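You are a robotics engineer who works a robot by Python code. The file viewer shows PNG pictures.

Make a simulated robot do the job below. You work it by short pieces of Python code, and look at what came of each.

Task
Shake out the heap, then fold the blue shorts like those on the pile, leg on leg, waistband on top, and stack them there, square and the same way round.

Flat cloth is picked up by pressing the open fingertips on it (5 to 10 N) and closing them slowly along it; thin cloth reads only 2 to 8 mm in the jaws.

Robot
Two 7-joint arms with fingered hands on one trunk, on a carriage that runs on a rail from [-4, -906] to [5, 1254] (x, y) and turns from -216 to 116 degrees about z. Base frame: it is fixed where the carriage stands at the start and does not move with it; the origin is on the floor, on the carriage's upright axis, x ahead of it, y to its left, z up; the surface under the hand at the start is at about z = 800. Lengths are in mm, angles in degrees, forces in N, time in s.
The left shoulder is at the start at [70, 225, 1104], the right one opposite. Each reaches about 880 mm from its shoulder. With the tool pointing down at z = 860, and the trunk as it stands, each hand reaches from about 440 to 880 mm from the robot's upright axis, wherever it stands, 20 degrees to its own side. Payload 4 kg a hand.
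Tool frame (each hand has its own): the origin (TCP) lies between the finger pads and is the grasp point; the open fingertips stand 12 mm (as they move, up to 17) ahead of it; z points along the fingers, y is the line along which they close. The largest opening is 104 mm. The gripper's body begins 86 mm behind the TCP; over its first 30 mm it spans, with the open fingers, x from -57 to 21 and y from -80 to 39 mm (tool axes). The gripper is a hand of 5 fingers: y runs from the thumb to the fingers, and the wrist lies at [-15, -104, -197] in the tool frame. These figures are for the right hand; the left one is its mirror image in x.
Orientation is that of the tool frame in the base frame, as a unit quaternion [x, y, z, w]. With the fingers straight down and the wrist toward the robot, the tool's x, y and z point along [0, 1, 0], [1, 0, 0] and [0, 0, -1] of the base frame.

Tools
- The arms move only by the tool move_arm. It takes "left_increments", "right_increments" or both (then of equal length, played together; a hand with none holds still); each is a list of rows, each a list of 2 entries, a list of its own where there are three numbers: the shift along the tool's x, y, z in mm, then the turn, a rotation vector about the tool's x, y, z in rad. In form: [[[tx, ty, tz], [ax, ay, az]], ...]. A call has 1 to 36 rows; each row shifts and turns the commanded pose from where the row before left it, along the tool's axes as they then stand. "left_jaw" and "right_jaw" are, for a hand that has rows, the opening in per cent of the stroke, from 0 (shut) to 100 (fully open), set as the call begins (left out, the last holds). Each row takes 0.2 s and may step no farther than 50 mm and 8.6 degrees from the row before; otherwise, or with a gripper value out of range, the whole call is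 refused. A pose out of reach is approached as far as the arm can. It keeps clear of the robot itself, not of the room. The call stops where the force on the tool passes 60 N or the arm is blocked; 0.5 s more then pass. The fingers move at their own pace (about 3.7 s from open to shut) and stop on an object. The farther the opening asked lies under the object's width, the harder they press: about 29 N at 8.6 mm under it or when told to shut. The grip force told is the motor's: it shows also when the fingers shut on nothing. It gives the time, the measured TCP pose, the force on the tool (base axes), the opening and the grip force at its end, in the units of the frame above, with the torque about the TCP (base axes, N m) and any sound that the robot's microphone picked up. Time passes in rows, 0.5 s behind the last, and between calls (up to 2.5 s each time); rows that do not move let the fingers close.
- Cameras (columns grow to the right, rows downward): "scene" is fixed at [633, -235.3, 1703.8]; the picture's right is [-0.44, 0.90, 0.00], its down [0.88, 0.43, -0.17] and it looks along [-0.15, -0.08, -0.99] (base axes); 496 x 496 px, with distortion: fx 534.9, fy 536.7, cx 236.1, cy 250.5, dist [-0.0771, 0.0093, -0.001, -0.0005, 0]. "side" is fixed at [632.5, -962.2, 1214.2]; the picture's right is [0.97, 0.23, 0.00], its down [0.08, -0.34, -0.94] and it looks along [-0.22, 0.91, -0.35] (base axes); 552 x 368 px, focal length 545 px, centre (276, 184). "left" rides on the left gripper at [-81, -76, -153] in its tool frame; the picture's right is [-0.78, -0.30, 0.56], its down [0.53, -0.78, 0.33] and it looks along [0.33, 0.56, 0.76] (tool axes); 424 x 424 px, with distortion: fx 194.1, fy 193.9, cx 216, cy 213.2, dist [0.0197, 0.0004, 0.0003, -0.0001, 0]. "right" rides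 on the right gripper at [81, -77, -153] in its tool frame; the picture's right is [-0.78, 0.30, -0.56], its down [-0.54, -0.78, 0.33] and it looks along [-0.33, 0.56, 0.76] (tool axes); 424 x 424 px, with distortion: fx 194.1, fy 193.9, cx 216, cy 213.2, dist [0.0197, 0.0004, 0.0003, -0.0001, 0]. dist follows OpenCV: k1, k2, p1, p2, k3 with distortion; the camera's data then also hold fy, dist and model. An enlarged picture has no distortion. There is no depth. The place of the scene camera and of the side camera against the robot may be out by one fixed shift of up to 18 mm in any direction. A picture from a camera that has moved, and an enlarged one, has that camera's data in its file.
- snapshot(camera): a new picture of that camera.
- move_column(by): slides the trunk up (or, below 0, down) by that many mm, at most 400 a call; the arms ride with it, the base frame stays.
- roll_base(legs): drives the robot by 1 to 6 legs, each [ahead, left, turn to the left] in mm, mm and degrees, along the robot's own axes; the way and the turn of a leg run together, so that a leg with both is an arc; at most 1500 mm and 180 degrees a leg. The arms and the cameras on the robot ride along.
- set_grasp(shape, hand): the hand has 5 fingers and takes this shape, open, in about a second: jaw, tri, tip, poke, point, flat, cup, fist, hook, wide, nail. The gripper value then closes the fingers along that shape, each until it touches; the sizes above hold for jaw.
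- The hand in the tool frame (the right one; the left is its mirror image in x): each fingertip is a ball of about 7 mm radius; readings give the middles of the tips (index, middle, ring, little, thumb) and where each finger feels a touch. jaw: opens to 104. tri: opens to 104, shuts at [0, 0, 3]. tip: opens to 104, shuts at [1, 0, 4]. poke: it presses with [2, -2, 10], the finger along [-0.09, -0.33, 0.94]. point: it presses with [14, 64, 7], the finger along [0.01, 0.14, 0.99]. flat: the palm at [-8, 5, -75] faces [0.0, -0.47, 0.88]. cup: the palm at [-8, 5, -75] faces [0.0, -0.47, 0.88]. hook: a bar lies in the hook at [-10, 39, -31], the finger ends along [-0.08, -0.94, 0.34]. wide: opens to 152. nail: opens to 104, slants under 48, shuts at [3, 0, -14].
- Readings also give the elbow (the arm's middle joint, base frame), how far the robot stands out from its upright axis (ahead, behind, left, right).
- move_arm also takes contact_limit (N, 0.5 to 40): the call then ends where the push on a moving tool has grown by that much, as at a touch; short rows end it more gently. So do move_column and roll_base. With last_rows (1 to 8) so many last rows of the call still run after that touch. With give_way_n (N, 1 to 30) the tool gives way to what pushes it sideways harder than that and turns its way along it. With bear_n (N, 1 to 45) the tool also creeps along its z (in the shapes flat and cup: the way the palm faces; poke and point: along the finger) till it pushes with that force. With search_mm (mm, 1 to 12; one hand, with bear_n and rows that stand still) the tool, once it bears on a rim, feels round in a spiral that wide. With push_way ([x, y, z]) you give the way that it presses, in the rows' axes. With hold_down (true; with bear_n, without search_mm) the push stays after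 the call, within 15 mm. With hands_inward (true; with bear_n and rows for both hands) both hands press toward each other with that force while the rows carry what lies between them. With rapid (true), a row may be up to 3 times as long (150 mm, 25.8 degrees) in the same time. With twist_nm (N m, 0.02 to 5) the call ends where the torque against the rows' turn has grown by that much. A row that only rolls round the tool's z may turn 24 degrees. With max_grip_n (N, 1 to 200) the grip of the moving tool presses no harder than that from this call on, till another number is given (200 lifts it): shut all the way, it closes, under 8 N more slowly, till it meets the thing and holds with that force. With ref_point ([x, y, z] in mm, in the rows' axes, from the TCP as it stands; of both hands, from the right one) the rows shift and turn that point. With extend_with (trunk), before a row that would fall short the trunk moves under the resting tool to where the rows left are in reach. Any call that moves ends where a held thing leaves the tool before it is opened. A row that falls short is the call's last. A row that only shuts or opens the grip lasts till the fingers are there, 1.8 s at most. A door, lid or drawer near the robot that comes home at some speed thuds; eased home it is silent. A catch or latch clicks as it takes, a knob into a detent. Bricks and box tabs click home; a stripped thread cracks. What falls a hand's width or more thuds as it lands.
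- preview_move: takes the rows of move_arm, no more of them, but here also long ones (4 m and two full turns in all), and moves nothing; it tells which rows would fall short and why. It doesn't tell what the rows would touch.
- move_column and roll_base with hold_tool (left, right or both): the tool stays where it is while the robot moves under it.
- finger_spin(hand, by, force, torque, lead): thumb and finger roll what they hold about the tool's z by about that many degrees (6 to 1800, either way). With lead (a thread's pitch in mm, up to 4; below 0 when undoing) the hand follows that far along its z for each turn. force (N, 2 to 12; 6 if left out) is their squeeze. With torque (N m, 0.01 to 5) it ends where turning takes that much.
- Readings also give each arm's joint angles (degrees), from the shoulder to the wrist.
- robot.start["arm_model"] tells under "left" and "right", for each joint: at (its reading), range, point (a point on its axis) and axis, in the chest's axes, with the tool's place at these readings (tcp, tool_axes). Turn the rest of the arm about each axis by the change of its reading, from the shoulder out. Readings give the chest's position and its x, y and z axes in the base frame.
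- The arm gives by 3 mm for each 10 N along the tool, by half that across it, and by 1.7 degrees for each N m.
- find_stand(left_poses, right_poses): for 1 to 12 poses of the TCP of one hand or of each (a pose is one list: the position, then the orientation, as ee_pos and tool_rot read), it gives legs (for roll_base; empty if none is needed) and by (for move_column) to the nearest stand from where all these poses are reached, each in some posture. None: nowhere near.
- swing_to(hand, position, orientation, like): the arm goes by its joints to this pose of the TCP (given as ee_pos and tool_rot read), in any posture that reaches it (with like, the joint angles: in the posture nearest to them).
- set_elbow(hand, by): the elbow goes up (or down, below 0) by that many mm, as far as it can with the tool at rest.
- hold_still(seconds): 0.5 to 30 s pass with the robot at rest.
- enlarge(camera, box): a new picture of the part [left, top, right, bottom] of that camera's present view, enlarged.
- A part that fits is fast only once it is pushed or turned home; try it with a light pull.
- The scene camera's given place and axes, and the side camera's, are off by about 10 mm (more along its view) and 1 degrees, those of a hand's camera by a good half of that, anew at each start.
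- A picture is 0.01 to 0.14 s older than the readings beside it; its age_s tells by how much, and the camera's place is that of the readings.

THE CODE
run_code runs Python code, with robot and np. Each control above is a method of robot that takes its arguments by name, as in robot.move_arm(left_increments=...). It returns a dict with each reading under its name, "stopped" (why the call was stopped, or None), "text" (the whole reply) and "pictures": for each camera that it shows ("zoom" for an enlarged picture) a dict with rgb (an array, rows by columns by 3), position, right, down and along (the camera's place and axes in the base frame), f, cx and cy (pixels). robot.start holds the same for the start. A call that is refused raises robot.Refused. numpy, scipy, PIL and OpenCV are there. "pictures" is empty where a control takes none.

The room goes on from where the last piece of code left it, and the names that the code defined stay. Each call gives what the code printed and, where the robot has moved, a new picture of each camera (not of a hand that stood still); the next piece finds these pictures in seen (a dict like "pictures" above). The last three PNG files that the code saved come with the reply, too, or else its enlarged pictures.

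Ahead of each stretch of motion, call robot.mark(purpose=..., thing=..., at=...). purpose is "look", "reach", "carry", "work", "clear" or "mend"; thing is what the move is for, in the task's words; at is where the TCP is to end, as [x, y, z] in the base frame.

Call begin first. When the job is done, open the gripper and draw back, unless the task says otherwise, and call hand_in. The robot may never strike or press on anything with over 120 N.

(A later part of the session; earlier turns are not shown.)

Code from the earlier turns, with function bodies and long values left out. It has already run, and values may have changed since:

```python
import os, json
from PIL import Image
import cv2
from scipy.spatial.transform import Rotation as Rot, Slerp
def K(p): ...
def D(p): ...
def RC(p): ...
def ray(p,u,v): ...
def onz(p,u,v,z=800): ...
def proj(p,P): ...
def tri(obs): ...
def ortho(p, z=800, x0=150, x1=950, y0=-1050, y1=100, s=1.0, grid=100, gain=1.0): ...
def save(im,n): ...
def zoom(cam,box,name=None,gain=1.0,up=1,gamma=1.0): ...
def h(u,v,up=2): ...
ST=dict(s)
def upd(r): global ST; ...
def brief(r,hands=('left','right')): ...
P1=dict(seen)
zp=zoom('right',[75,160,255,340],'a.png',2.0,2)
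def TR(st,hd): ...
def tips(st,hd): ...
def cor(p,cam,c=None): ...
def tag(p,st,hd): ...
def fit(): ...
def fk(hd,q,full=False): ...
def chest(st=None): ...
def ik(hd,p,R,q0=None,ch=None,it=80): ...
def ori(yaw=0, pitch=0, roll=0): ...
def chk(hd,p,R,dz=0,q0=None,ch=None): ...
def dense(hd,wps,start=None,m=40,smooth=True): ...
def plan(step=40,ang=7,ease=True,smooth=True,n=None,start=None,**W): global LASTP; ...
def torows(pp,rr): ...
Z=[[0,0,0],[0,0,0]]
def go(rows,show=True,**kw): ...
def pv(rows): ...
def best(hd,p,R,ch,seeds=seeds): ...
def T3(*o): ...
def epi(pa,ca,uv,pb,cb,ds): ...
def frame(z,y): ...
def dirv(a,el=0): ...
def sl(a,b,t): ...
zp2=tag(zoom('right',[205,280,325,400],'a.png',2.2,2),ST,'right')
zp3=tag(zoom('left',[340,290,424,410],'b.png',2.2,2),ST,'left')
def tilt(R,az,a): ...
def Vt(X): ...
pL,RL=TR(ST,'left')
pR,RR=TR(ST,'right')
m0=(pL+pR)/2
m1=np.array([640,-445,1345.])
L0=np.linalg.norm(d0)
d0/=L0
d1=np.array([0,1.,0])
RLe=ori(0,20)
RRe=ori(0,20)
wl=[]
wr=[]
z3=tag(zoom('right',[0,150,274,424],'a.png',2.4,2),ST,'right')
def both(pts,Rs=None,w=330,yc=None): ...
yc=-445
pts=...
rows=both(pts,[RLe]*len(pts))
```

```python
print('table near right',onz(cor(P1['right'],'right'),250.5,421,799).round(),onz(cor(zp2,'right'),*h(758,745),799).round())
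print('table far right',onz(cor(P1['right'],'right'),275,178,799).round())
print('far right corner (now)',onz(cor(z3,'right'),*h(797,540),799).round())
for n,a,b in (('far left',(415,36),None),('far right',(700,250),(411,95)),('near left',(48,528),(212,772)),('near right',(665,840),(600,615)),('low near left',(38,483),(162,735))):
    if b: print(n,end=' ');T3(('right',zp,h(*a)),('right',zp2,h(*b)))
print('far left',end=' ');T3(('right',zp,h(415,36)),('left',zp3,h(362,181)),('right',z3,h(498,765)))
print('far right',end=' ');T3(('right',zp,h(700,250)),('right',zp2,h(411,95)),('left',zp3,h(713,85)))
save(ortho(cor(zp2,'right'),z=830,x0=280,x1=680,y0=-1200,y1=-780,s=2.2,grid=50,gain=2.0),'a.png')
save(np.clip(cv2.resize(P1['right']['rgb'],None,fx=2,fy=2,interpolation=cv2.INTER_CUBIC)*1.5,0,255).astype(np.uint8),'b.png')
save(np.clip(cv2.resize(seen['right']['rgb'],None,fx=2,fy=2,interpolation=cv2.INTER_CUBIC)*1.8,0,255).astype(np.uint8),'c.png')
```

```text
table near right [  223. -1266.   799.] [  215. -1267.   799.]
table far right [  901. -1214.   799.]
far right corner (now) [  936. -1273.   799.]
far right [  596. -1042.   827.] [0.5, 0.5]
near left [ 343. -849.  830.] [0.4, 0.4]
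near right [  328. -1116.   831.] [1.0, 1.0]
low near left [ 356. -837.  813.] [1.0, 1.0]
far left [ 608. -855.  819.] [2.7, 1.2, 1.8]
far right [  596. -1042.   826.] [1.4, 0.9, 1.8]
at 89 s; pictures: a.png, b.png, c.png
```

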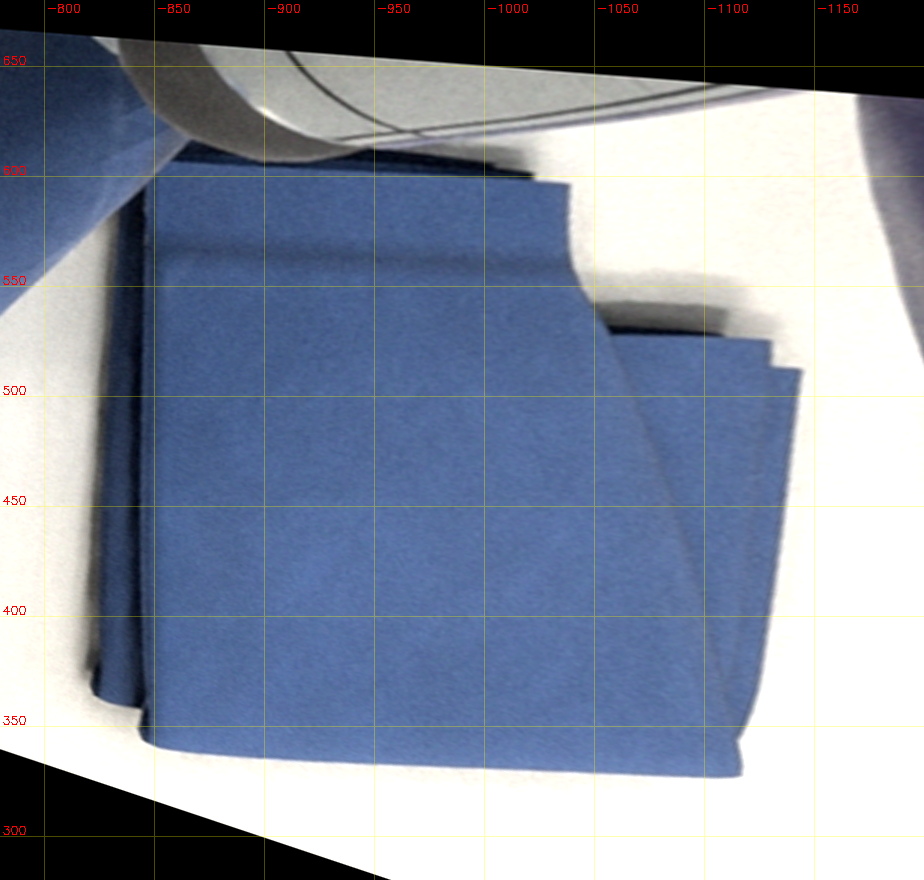

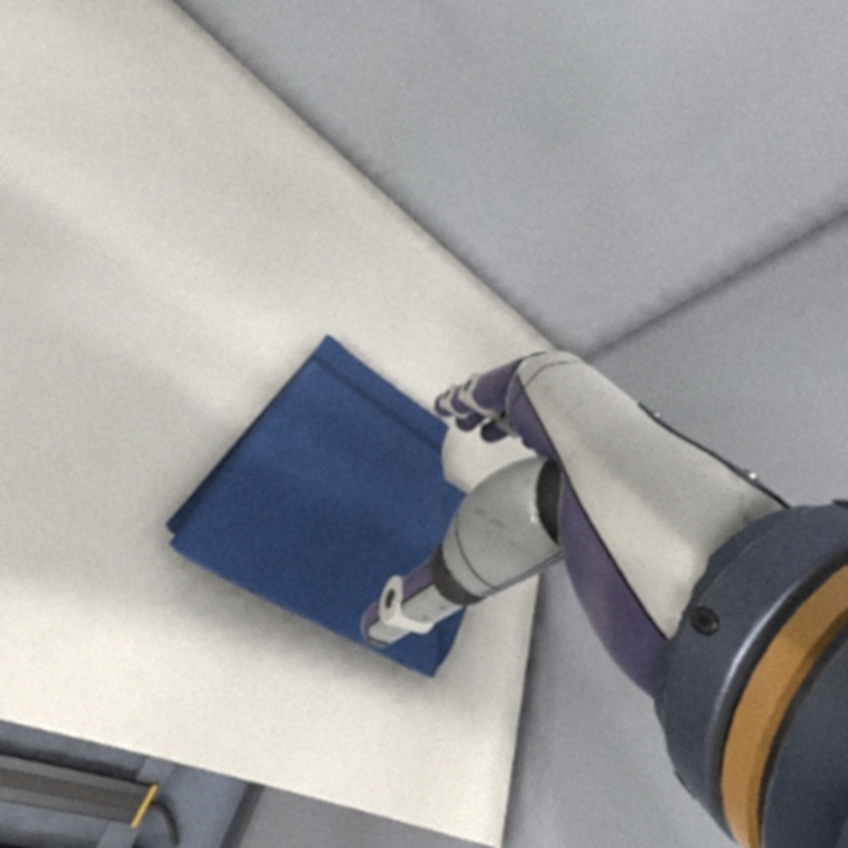

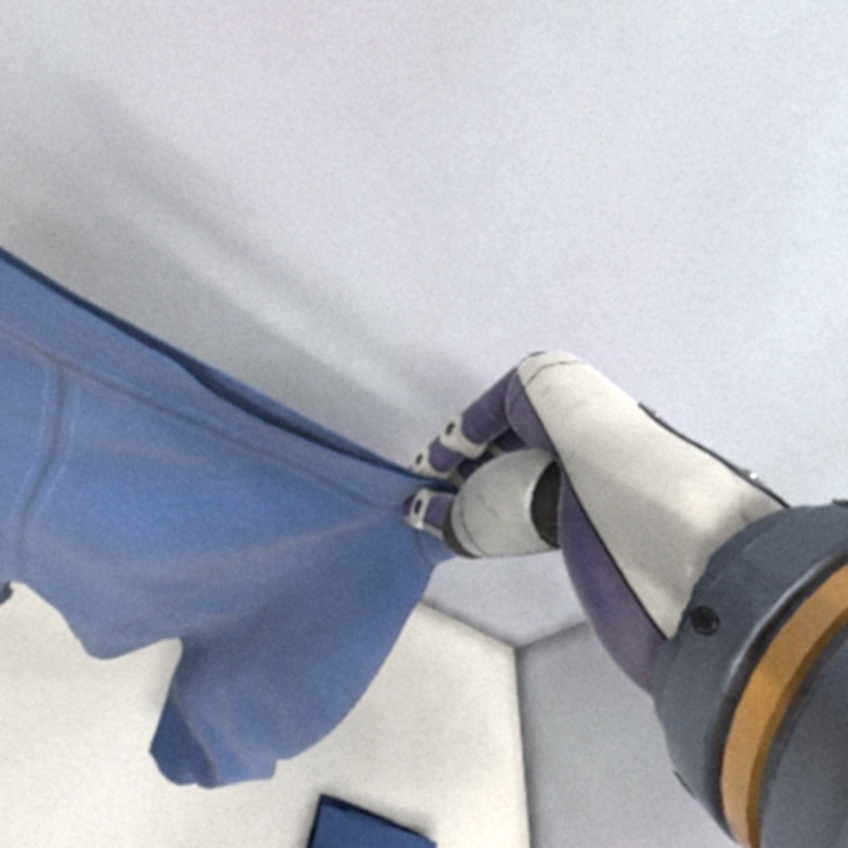

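```python
import time
def CH(yr,hdg,zs): return (np.array([0,yr,zs],float),Rot.from_euler('z',hdg,degrees=True).as_matrix())
sd=[[30,40,-60,110,30,-60,30],[60,20,-60,70,70,-60,-30]]
def sc(hd,p,R,ch): return best(hd,p,R,ch,sd)[0]
t0=time.time()
x0=330
for zs in (1200,1270):
  for hdg in (0,-30):
    print('zs',zs,'hdg',hdg,' lateral offsets (point y - robot y):',list(range(-500,301,100)))
    for nm,hd,x,R in (('R waist yaw90','right',x0+20,ori(90)),('R waist yaw-90','right',x0+20,ori(-90)),('L hem yaw-90','left',x0+435,ori(-90)),('L hem lean','left',x0+435,tilt(ori(-90),0,25))):
        print('   ',nm,[int(sc(hd,[x,dy,808],R,CH(0,hdg,zs))) for dy in range(-500,301,100)])
print(time.time()-t0)
```

```text
zs 1200 hdg 0  lateral offsets (point y - robot y): [-500, -400, -300, -200, -100, 0, 100, 200, 300]
    R waist yaw90 [34, 41, 30, 23, 21, 25, 35, 25, 8]
    R waist yaw-90 [21, 9, 8, 3, -23, -108, -198, -131, -412]
    L hem yaw-90 [-519, -384, -257, -164, -118, -91, -79, -87, -104]
    L hem lean [-586, -379, -258, -101, -48, -15, 14, 9, -23]
zs 1200 hdg -30  lateral offsets (point y - robot y): [-500, -400, -300, -200, -100, 0, 100, 200, 300]
    R waist yaw90 [26, 34, 41, 46, 39, 26, 12, -57, -306]
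    R waist yaw-90 [9, 11, 6, 0, -49, -149, -275, -433, -613]
    L hem yaw-90 [-205, -135, -77, -28, 19, 34, 34, 22, -27]
    L hem lean [-242, -110, -7, 47, 61, 67, 67, 57, 49]
zs 1270 hdg 0  lateral offsets (point y - robot y): [-500, -400, -300, -200, -100, 0, 100, 200, 300]
    R waist yaw90 [44, 48, 39, 32, 30, 34, 41, 25, 7]
    R waist yaw-90 [22, 8, 13, 8, 3, -30, -107, -204, -485]
    L hem yaw-90 [-536, -401, -251, -186, -142, -115, -103, -109, -126]
    L hem lean [-517, -426, -253, -139, -91, -45, -30, -32, -50]
zs 1270 hdg -30  lateral offsets (point y - robot y): [-500, -400, -300, -200, -100, 0, 100, 200, 300]
    R waist yaw90 [29, 37, 44, 48, 38, 25, 11, -64, -327]
    R waist yaw-90 [18, 17, 11, 6, 0, -74, -240, -452, -649]
    L hem yaw-90 [-228, -159, -105, -55, -24, -5, -4, -20, -51]
    L hem lean [-293, -206, -75, 31, 49, 57, 57, 51, 34]
5.2282395362854
at 89 s; pictures: none, as the robot has not moved
```

```python
yc=-445
path=[(760,1350,32),(835,1310,42),(800,1225,42),(690,1085,36),(560,950,32),(450,865,30),(362,830,28)]
W={hd:[([x,yc+sg*165,z],ori(0,p)) for x,z,p in path] for hd,sg in(('left',1),('right',-1))}
rows=plan(step=30,ang=6,**W); pv(rows)
q=None
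for p_,r_ in W['right']: q=chk('right',p_,r_,q0=q)
```

```text
31 rows: every row is in reach
left fingertips at the last pose, as now bent (base frame): [[373.0, -288.0, 828.0], [368.0, -268.0, 827.0], [366.0, -253.0, 829.0], [361.0, -238.0, 840.0], [361.0, -280.0, 825.0]]
right fingertips at the last pose, as now bent (base frame): [[368.0, -602.0, 830.0], [367.0, -621.0, 828.0], [361.0, -636.0, 831.0], [358.0, -651.0, 843.0], [357.0, -608.0, 825.0]]
right [ 760 -610 1350] dz 0 q [101.  32. -74.  79.  44. -66.  51.] err 0 0 margin 49 elbow [ 363. -838. 1335.]
right [ 835 -610 1310] dz 0 q [ 90.  26. -68.  68.  25. -51.  52.] err 0 0 margin 49 elbow [ 384. -807. 1280.]
right [ 800 -610 1225] dz 0 q [ 77.  31. -64.  82.  14. -54.  60.] err 0 0 margin 54 elbow [ 365. -835. 1214.]
right [ 690 -610 1085] dz 0 q [ 56.  40. -61. 105.   2. -63.  67.] err 0 0 margin 39 elbow [ 301. -879. 1130.]
right [ 560 -610  950] dz 0 q [ 28.  44. -58. 119. -18. -65.  74.] err 0 0 margin 25 elbow [ 199. -898. 1051.]
right [ 450 -610  865] dz 0 q [  2.  43. -53. 123. -39. -61.  80.] err 0 0 margin 21 elbow [  94. -897. 1017.]
right [ 362 -610  830] dz 0 q [-13.  44. -54. 125. -53. -61.  86.] err 0 0 margin 19 elbow [  27. -900. 1022.]
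at 92 s; pictures: scene, side
```

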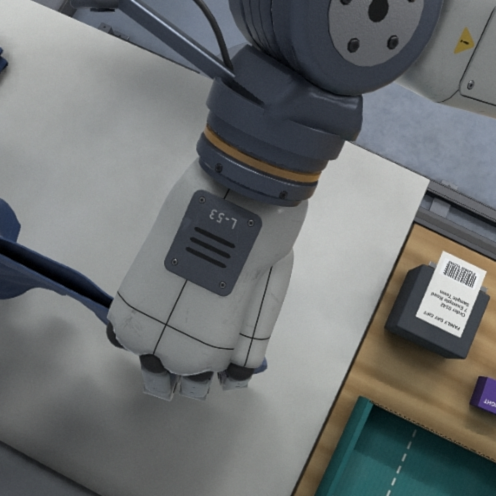

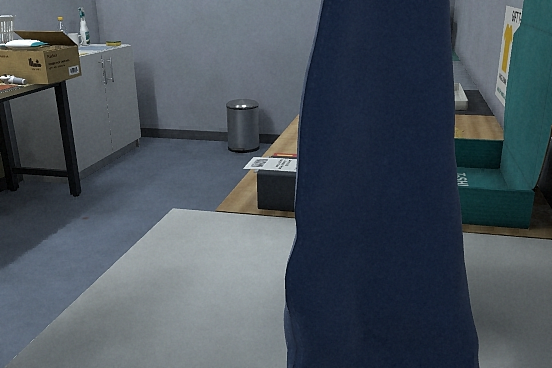

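```python
W={hd:[([x,yc+sg*165,z],ori(0,p)) for x,z,p in path[:5]] for hd,sg in(('left',1),('right',-1))}
rows=plan(step=32,ang=6,**W)
robot.mark(purpose='carry',thing='blue shorts (lay them out flat)',at=[362,yc-165,830])
r=go(rows)
```

```text
t 98.0 stopped: None
  left [561.7, -280.2, 950.4] [0.68, 0.678, 0.197, 0.196] F [-0.4, -1.1, 0.6] gap 0.0 gf 28.7 q [48.3, 50.0, -82.5, 118.7, -16.4, -67.6, 91.1]
  right [558.9, -609.4, 950.6] [0.68, 0.679, 0.197, 0.196] F [-0.3, 0.6, -0.3] gap 0.0 gf 28.9 q [60.7, 49.1, -97.6, 119.3, -14.9, -72.2, 100.0]
   left joints allow a turn about the tool's z of [90.0, -110.0]
   right joints allow a turn about the tool's z of [70.0, -90.0]
at 98 s; pictures: scene, right, left, side
```

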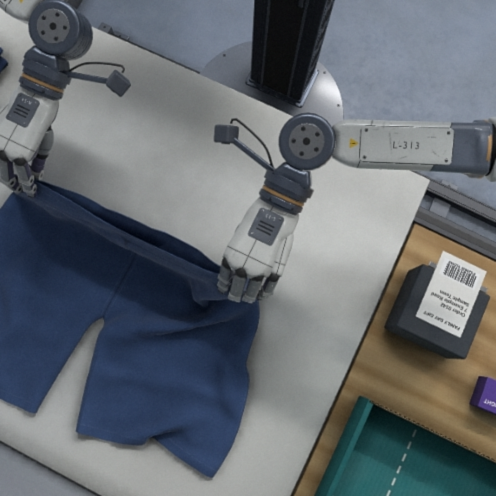

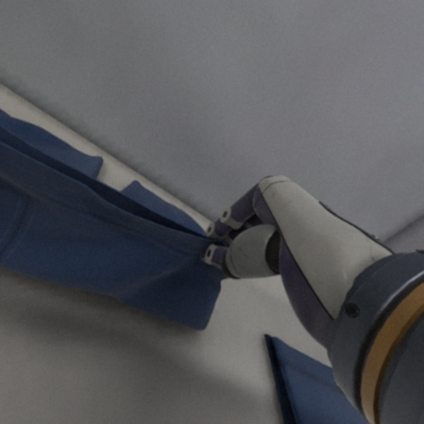

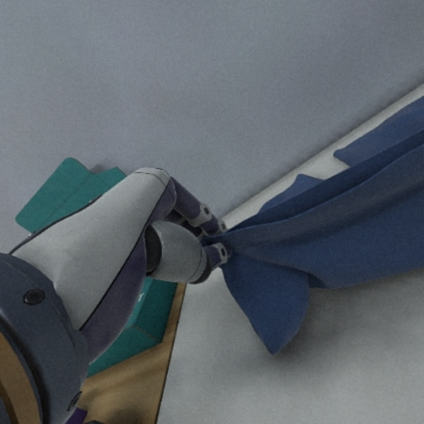

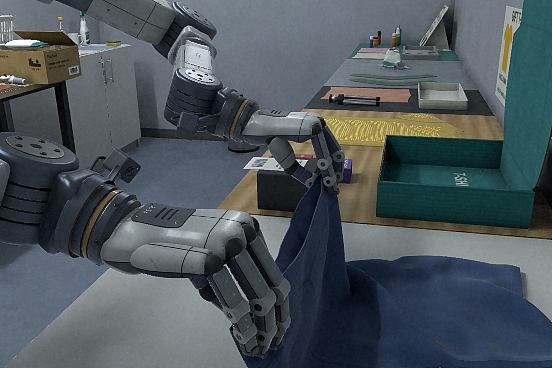

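```python
W={hd:[([x,yc+sg*165.5,z],ori(0,p)) for x,z,p in [(455,868,30),(362,826,28)]] for hd,sg in(('left',1),('right',-1))}
rows=plan(step=26,ang=6,**W)
r=go(rows)
save(ortho(cor(seen['scene'],'scene'),z=805,x0=220,x1=950,y0=-850,y1=-50,s=1.25,grid=50,gain=1.5),'a.png')
```

```text
t 101.3 stopped: None
  left [362.1, -280.7, 825.9] [0.684, 0.688, 0.171, 0.173] F [0.1, -1.1, 0.4] gap 0.0 gf 28.6 q [24.1, 52.1, -96.3, 124.3, -46.8, -80.1, 105.9]
  right [361.3, -610.7, 828.0] [0.685, 0.687, 0.171, 0.17] F [0.1, 0.9, -0.5] gap 0.0 gf 29.1 q [37.2, 49.1, -111.6, 124.8, -42.7, -87.8, 111.4]
   left joints allow a turn about the tool's z of [110.0, -130.0]
   right joints allow a turn about the tool's z of [130.0, -100.0]
at 102 s; pictures: scene, right, left, side, a.png
```

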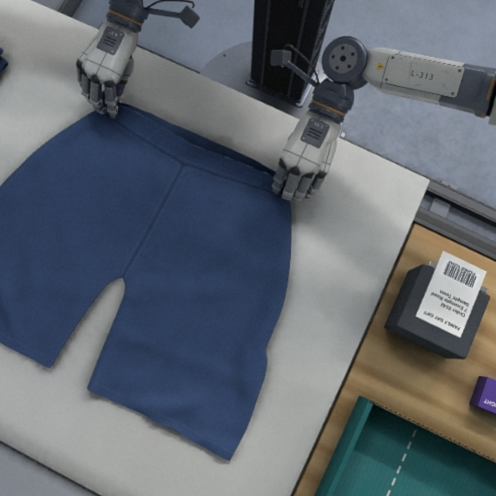

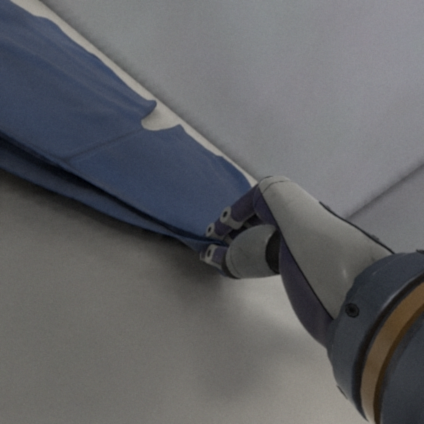

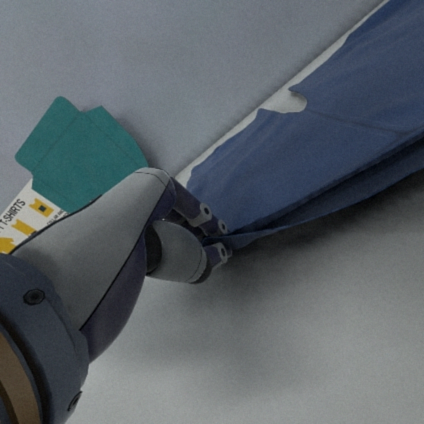

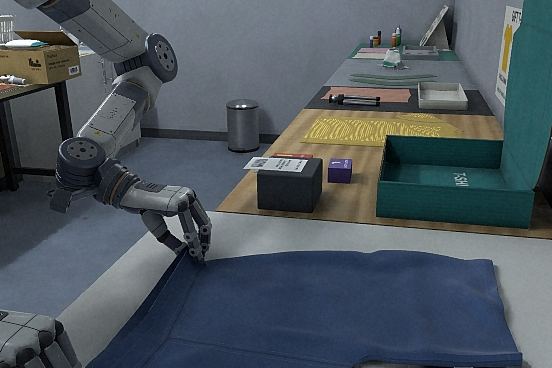

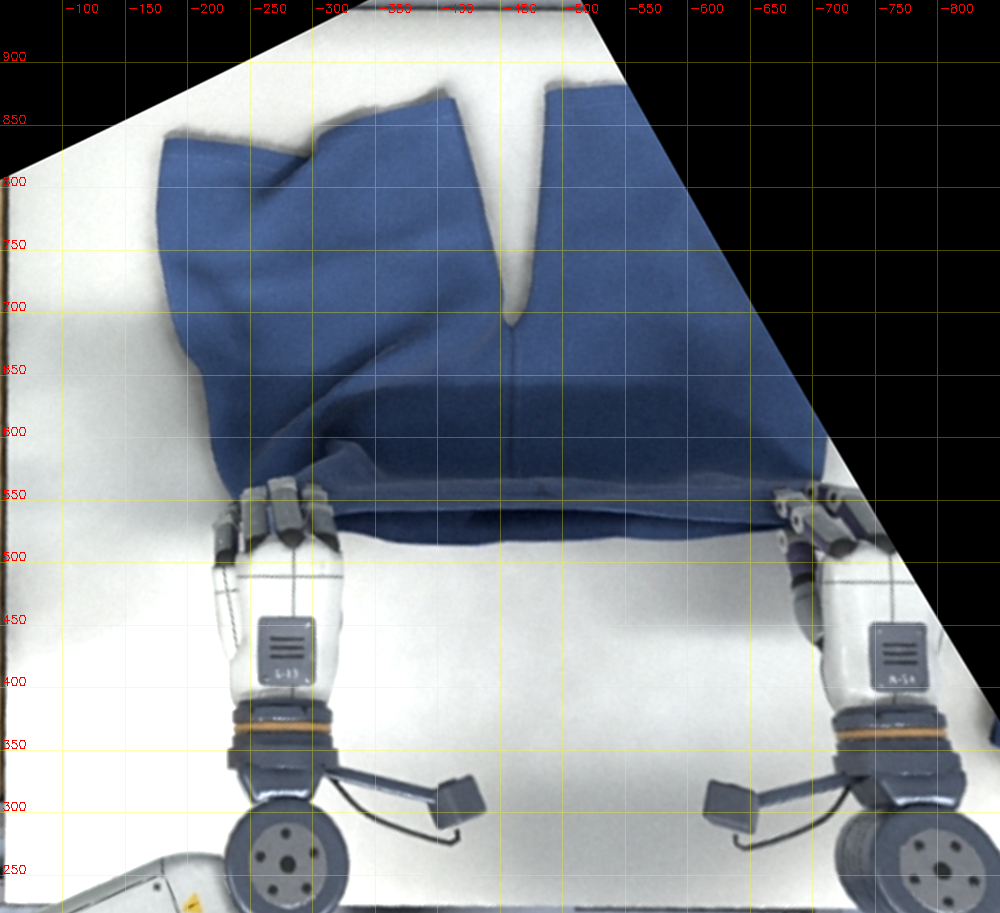

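```python
W={hd:[([x,yc+sg*y,z],ori(0,p)) for x,y,z,p in [(356,166,826,24),(338,168,829,20),(322,175,850,15),(345,200,950,8)]] for hd,sg in(('left',1),('right',-1))}
a=plan(step=6,ang=3,ease=False,**{k:v[:2] for k,v in W.items()})
st={k:(v[0][-1],v[1][-1]) for k,v in LASTP.items()}
b=plan(step=25,ang=5,start=st,**{k:v[2:] for k,v in W.items()})
rows={k:[Z]*4+a[k]+b[k] for k in a}
robot.mark(purpose='clear',thing='blue shorts',at=[345,yc-200,950])
r=go(rows,left_jaw=55,right_jaw=55)
def snap(c):
    p=robot.snapshot(camera=c)['pictures'][c]
    if c in('left','right'): tag(p,ST,c)
    return cor(p,c)
def top(z=805,name='a.png',**k):
    zz=robot.enlarge(camera='scene',box=[0,60,400,490])['pictures']['zoom']
    p=snap('scene'); kw=dict(x0=220,x1=950,y0=-850,y1=-50,s=1.25,grid=50,gain=1.5); kw.update(k)
    save(ortho(p,z=z,**kw),name); return p
ps=top()
```

```text
t 105.7 stopped: None
  left [330.0, -258.4, 891.2] [0.705, 0.702, 0.068, 0.072] F [-0.1, 0.0, 0.2] gap 57.3 gf 0.1 q [31.2, 63.2, -91.2, 143.8, -18.5, -80.6, 93.4]
  right [330.6, -630.7, 891.3] [0.703, 0.705, 0.065, 0.066] F [0.0, 0.3, -0.2] gap 57.7 gf 0.1 q [46.2, 59.5, -107.1, 143.8, -16.2, -86.0, 100.2]
   left hand out of reach, approached as far as the arm can row 13 (row 13: joint 4 at its end (1 is at the shoulder); short by 5.0 mm and 0.0 degrees)
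   right hand out of reach, approached as far as the arm can row 13 (row 13: joint 4 at its end (1 is at the shoulder); short by 5.0 mm and 0.0 degrees)
   left joints allow a turn about the tool's z of [310.0, -40.0]
   right joints allow a turn about the tool's z of [30.0, -80.0]
at 106 s; pictures: scene, right, left, side, a.png
```

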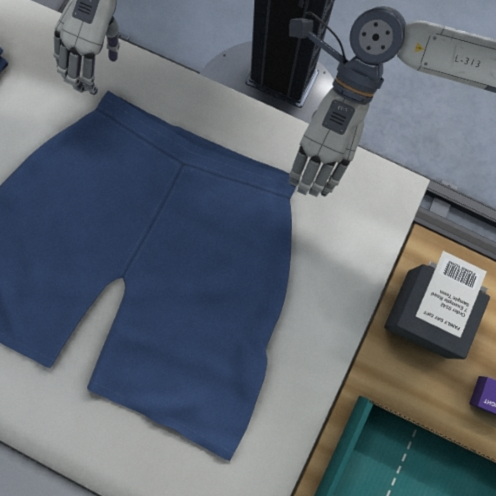

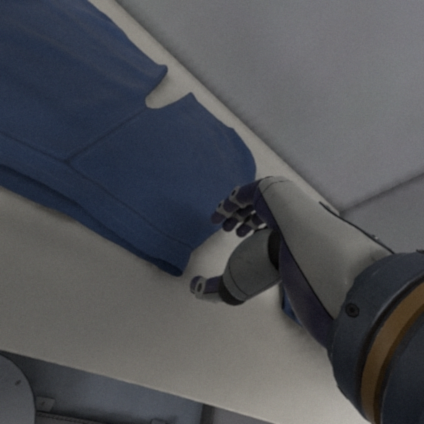

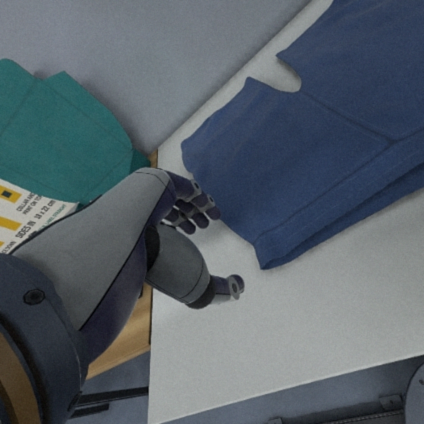

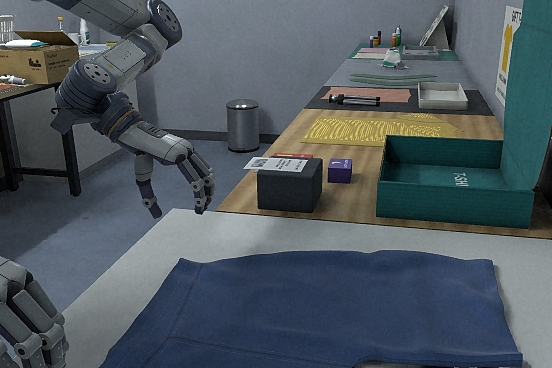

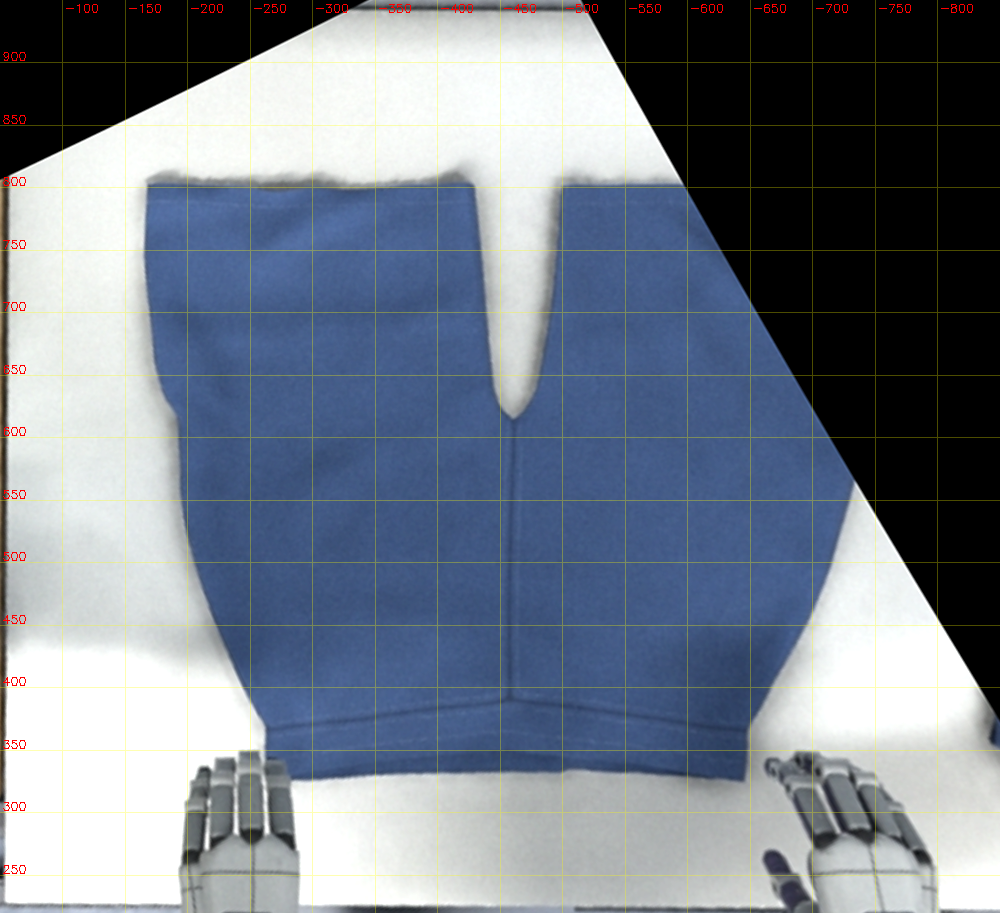

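```python
print(ST['left_fingertips'],ST['right_fingertips'])
pr_=snap('right'); pl_=snap('left')
zr=cor(tag(zoom('right',[90,60,290,300]),ST,'right'),'right')
save(ortho(zr,z=806,x0=280,x1=850,y0=-850,y1=-400,s=1.6,grid=50,gain=2),'a.png')
z1=zoom('side',[150,230,260,303],'b.png',2.2,2)
z2=zoom('side',[420,230,530,303],'c.png',2.2,2)
```

```text
[[-6.5, 36.1, 3.0], [11.0, 36.1, 4.3], [27.3, 35.4, 0.1], [42.3, 36.9, -13.0], [-0.2, -36.6, 2.8]] [[6.5, 36.4, 4.6], [-11.2, 36.5, 4.0], [-27.7, 35.5, -0.7], [-42.1, 37.8, -12.2], [0.5, -37.2, 3.2]]
at 106 s; pictures: a.png, b.png, c.png
```

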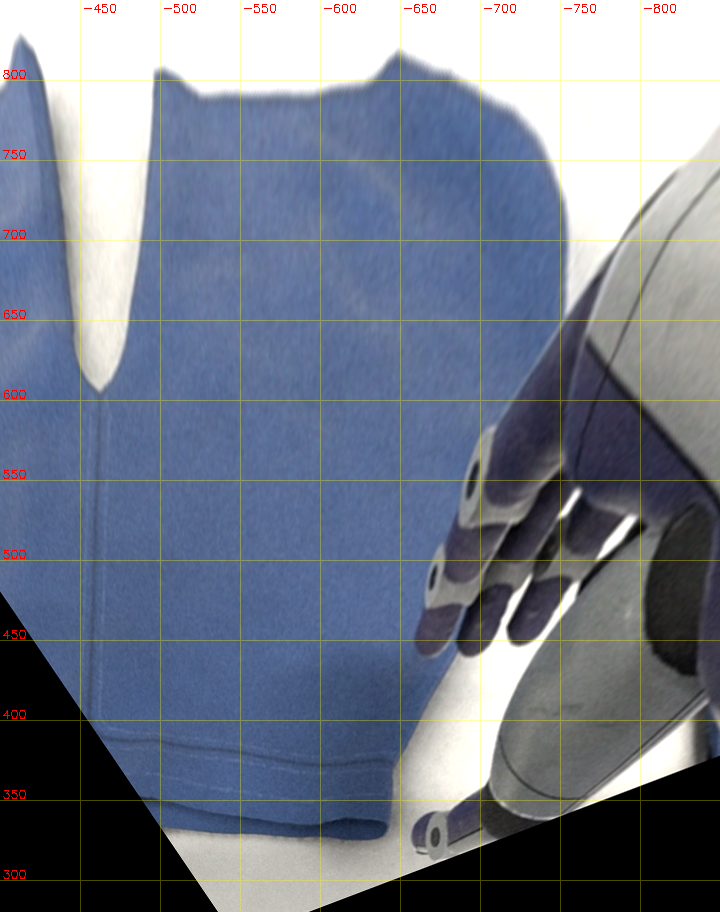

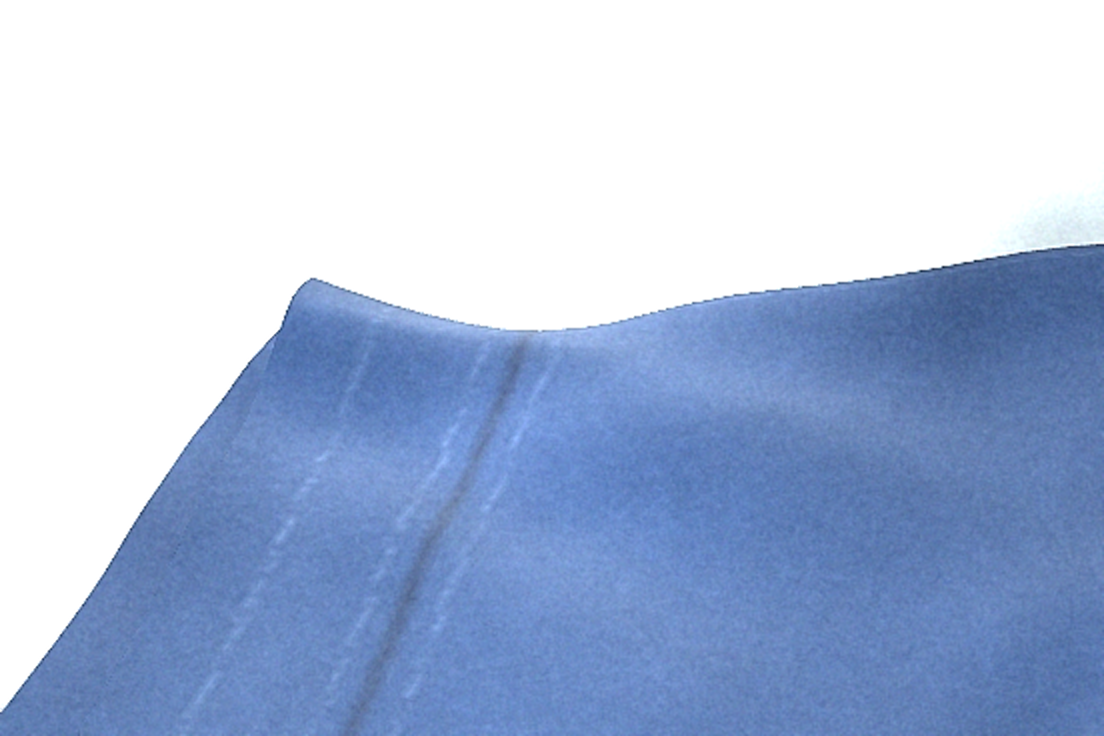

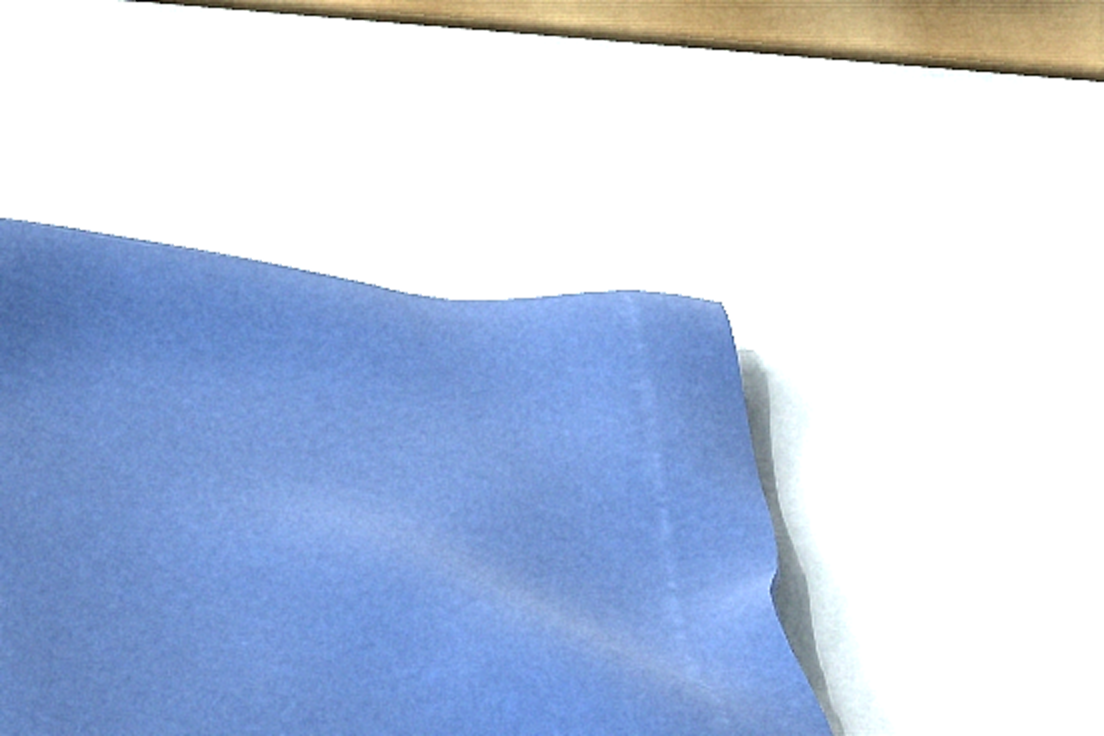

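```python
zr2=tag(zoom('right',[175,85,275,185],'a.png',2.6,2),ST,'right')
zl2=tag(zoom('left',[345,0,424,79],'b.png',2.6,2),ST,'left')
pc=snap('scene'); sdd=snap('side')
zs_=zoom('scene',[190,420,266,496]); zs2_=zoom('scene',[250,150,326,226],'c.png',2,2)
print(onz(cor(z2,'side'),*h(722,303),810),onz(cor(z1,'side'),*h(312,280),815))
for yr,hdg in((-300,-30),(-330,-30),(-280,-35)):
    print(yr,hdg)
    for zs in (1230,1274):
        ch=CH(yr,hdg,zs)
        print(' ',zs,best('right',[352,-272,810],ori(90),ch,sd),best('left',[772,-178,810],tilt(ori(-90),0,22),ch,sd))
```

```text
[ 799.78783594 -178.81740894  810.        ] [ 333.91188907 -272.15133365  815.        ]
-300 -30
  1230 (np.float64(22.43616415383969), array([ 48.12450593,  -0.56383585, -85.75924298,  89.10979255,
        69.73847644, -62.4399085 , -37.93945713]), array([ 179.70344859, -636.72723037, 1004.22500691])) (np.float64(58.55615636267442), array([ 33.35319675,  55.26591244, -35.64440088,  60.55615636,
        98.21406232, -49.75549603, -90.0880046 ]), array([ 418.07037261,   33.39877982, 1069.14682734]))
  1274 (np.float64(21.915845562764055), array([ 43.83991986,  -1.08415444, -86.31066259,  83.35998732,
        68.16119153, -59.73394599, -43.51137533]), array([ 165.77493342, -625.10816879, 1029.9098111 ])) (np.float64(50.88898158326943), array([ 32.25254587,  49.97469334, -33.47130637,  52.88898158,
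        98.1519365 , -48.9973903 , -97.16972744]), array([ 416.94068981,   11.52559696, 1090.86229935]))
-330 -30
  1230 (np.float64(18.17659717790096), array([ 47.28893898,  -4.82340282, -86.57263354,  86.42468506,
        67.75921746, -62.22620104, -36.01724638]), array([ 187.56348366, -642.17232207, 1002.14566947])) (np.float64(56.945897388599086), array([ 30.99949011,  56.74434358, -32.49235224,  58.94589739,
       100.71019334, -51.6018815 , -94.31535561]), array([ 412.03383891,   13.41151556, 1071.19457318]))
  1274 (np.float64(17.75388927739739), array([ 42.83881617,  -5.24611072, -86.99782549,  80.61659076,
        66.10804806, -59.52421715, -41.70677152]), array([ 172.54061618, -630.61877458, 1027.71818809])) (np.float64(49.07639809687132), array([  30.39685378,   51.22957011,  -30.25537848,   51.0763981 ,
        100.05247141,  -51.20464891, -101.29681765]), array([ 412.16143012,   -9.35421568, 1092.34772441]))
-280 -35
  1230 (np.float64(20.06834435532302), array([ 48.77207905,  -2.93165564, -86.44697418,  86.4899068 ,
        72.8065186 , -63.67420649, -43.0753876 ]), array([ 158.89972464, -620.43463599, 1007.75460744])) (np.float64(61.829040466998876), array([ 26.27955424,  61.45076207, -33.64263858,  65.20681768,
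       102.17095953, -45.14830915, -87.71287709]), array([ 429.35974659,   52.15330164, 1082.97206727]))
  1274 (np.float64(19.50678464430713), array([ 44.30140387,  -3.49321536, -86.83370333,  80.68366042,
        70.97591182, -61.35619578, -48.74817409]), array([ 145.68155024, -607.12093555, 1032.69988274])) (np.float64(56.032321988689006), array([ 25.08799019,  55.58593412, -31.0043935 ,  58.03232199,
       101.41845839, -45.01458048, -94.32959139]), array([ 426.35913866,   31.43439553, 1099.56607614]))
at 106 s; pictures: a.png, b.png, c.png
```

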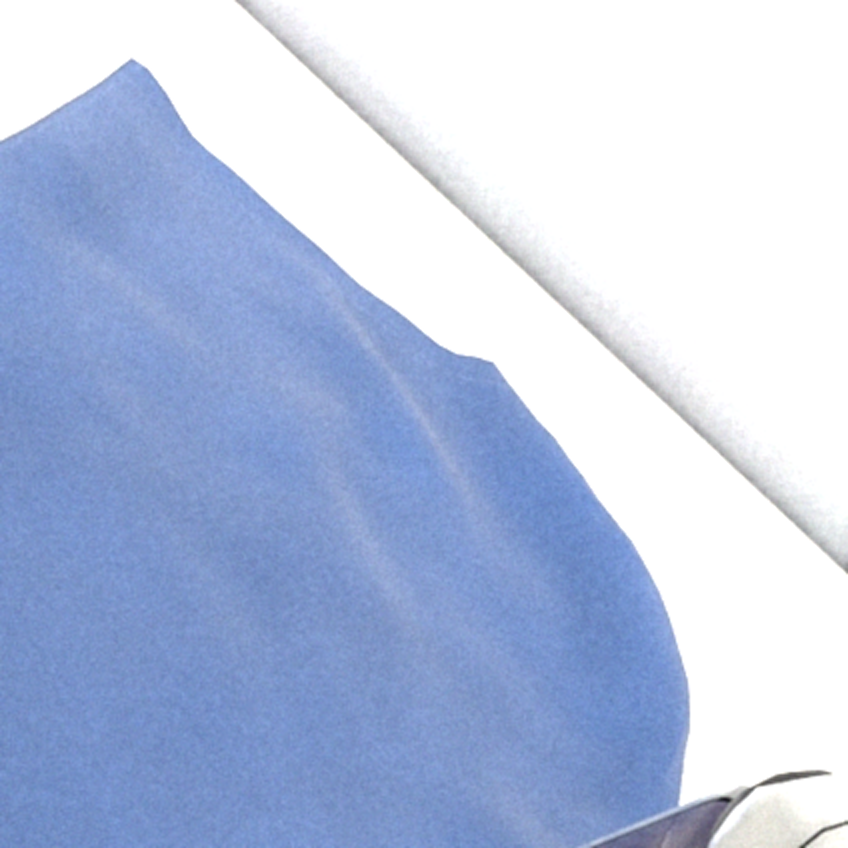

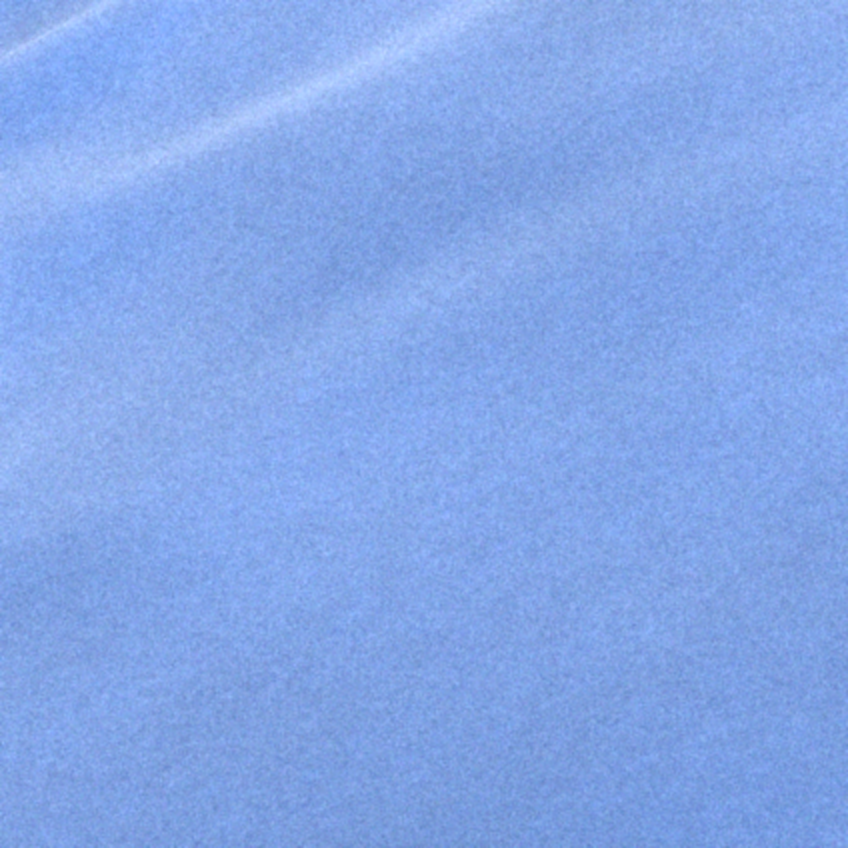

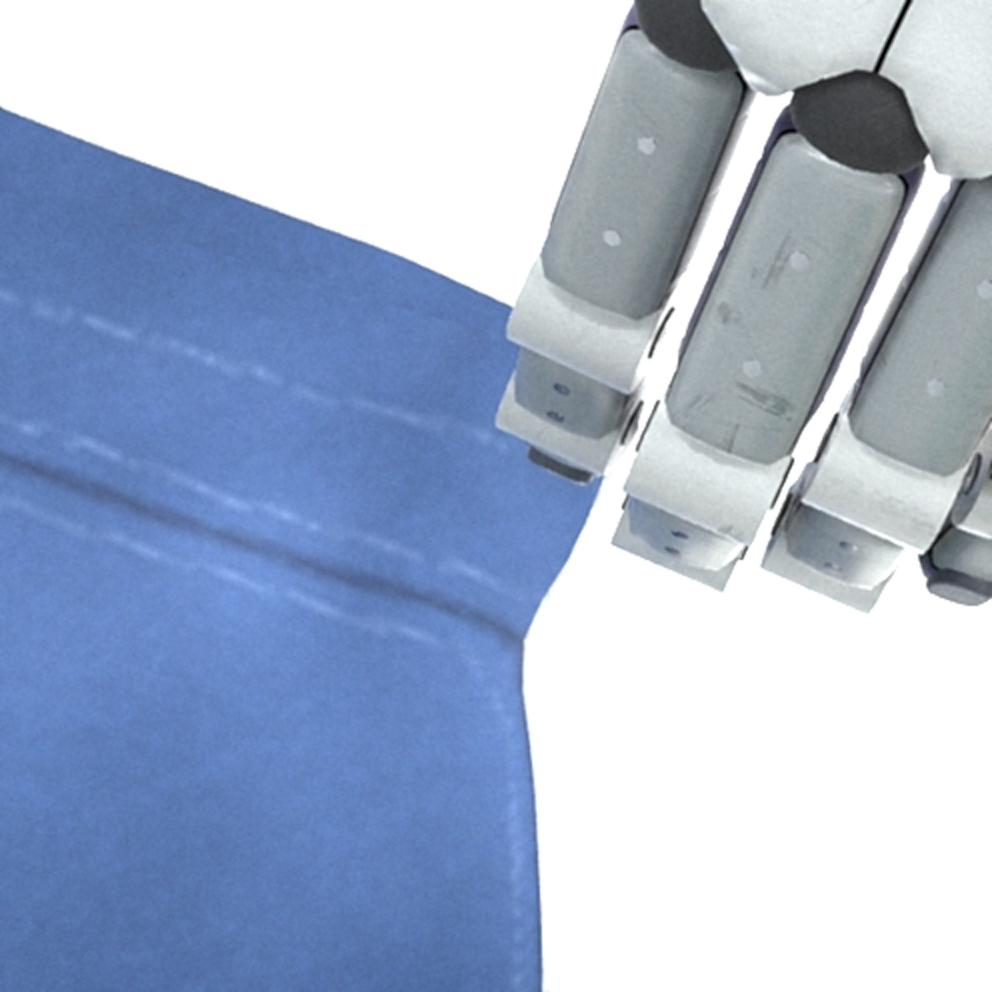

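```python
fs=sorted(os.listdir('pics')); print(fs[-30:])
zq=zoom('side',[380,300,552,368],'c.png',2.2,2)
rs=[f for f in fs if 'right' in f and f.endswith('png')]; print(rs[-5:])
ims=[np.array(Image.open('pics/'+f).convert('RGB')) for f in rs[-5:]]
save(np.clip(np.vstack([np.hstack([cv2.resize(im[80:240,110:270],None,fx=3,fy=3,interpolation=cv2.INTER_CUBIC) for im in ims[i:i+2]]) for i in (0,2)])*2.2,0,255).astype(np.uint8),'a.png')
```

```text
['106_left.json', '106_left.png', '106_right.json', '106_right.png', '106_scene.json', '106_scene.png', '106_side.json', '106_side.png', '107_right.json', '107_right.png', '108_left.json', '108_left.png', '109_zoom.json', '109_zoom.png', '110_zoom.json', '110_zoom.png', '111_zoom.json', '111_zoom.png', '112_zoom.json', '112_zoom.png', '113_zoom.json', '113_zoom.png', '114_scene.json', '114_scene.png', '115_side.json', '115_side.png', '116_zoom.json', '116_zoom.png', '117_zoom.json', '117_zoom.png']
['098_right.png', '100_right.png', '102_right.png', '106_right.png', '107_right.png']
at 106 s; pictures: c.png, a.png
```

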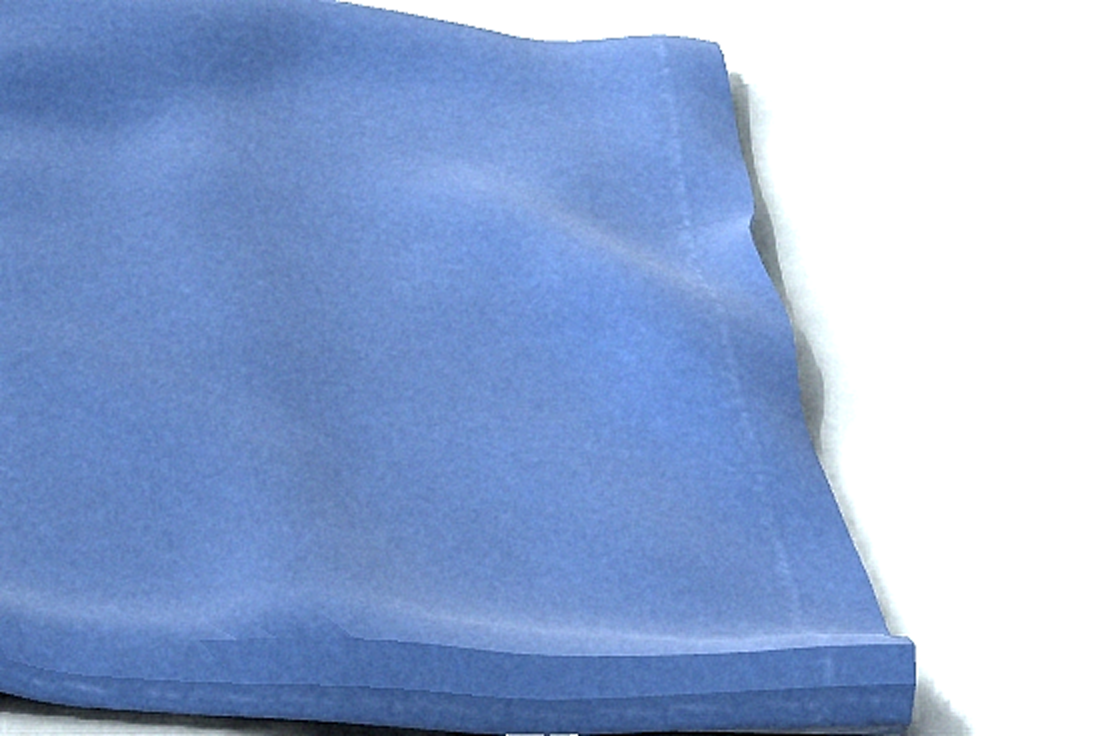

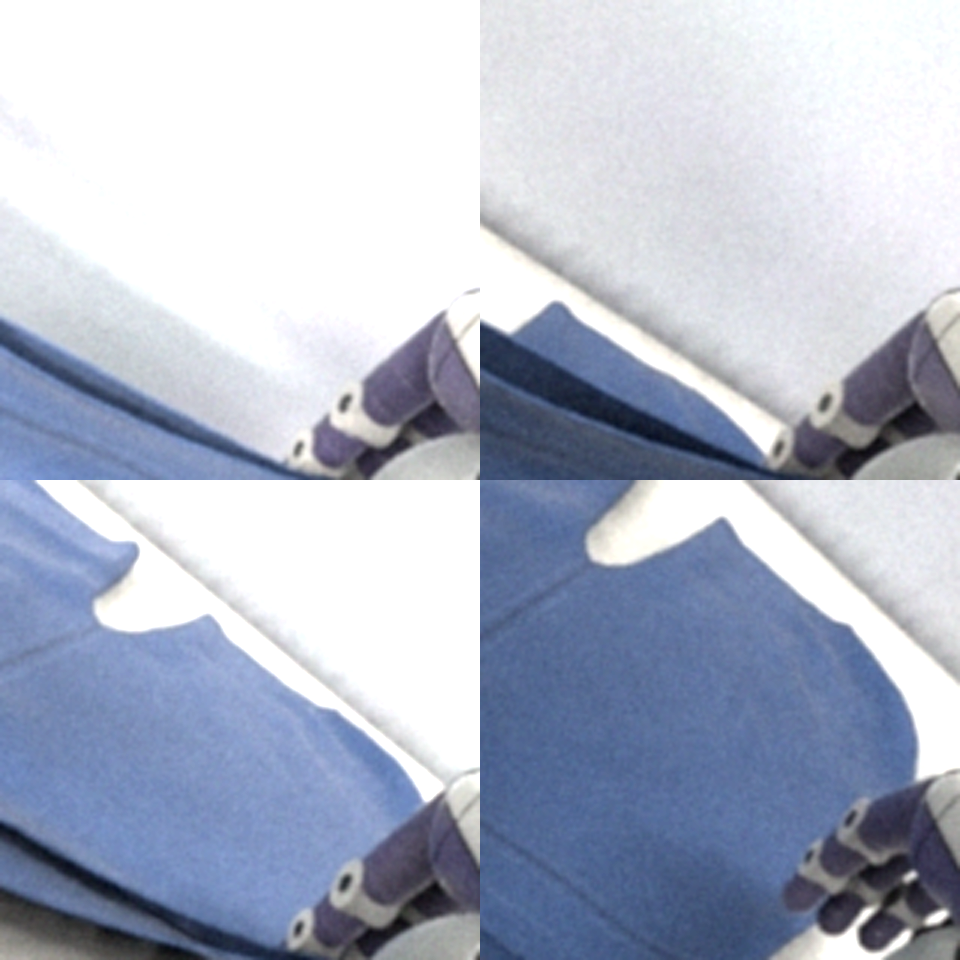

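```python
rows=plan(step=38,right=[([480,-655,935],ori(-8,10)),([700,-690,930],ori(-20,12))]); 
print(robot.preview_move(**rows)['text'])
robot.mark(purpose='mend',thing='tucked hem corner of the blue shorts',at=[700,-690,930])
r=go(rows)
zr=tag(zoom('right',[90,150,290,350],'a.png',2.4,2),ST,'right')
save(ortho(snap('right'),z=808,x0=600,x1=880,y0=-830,y1=-480,s=2.5,grid=50,gain=2),'b.png')
```

```text
every row is in reach
right fingertips at the last pose, as now bent (base frame): [[736.0, -699.0, 936.0], [730.0, -715.0, 936.0], [723.0, -730.0, 940.0], [717.0, -743.0, 952.0], [666.0, -680.0, 922.0]]
t 108.7 stopped: None
  right [700.0, -692.3, 932.8] [0.815, 0.569, 0.062, 0.087] F [-0.4, 0.0, -0.3] gap 57.7 gf 0.1 q [69.3, 38.4, -87.7, 83.3, 24.5, -64.3, 84.2]
   right joints allow a turn about the tool's z of [100.0, -50.0]
at 109 s; pictures: scene, right, side, a.png, b.png
```

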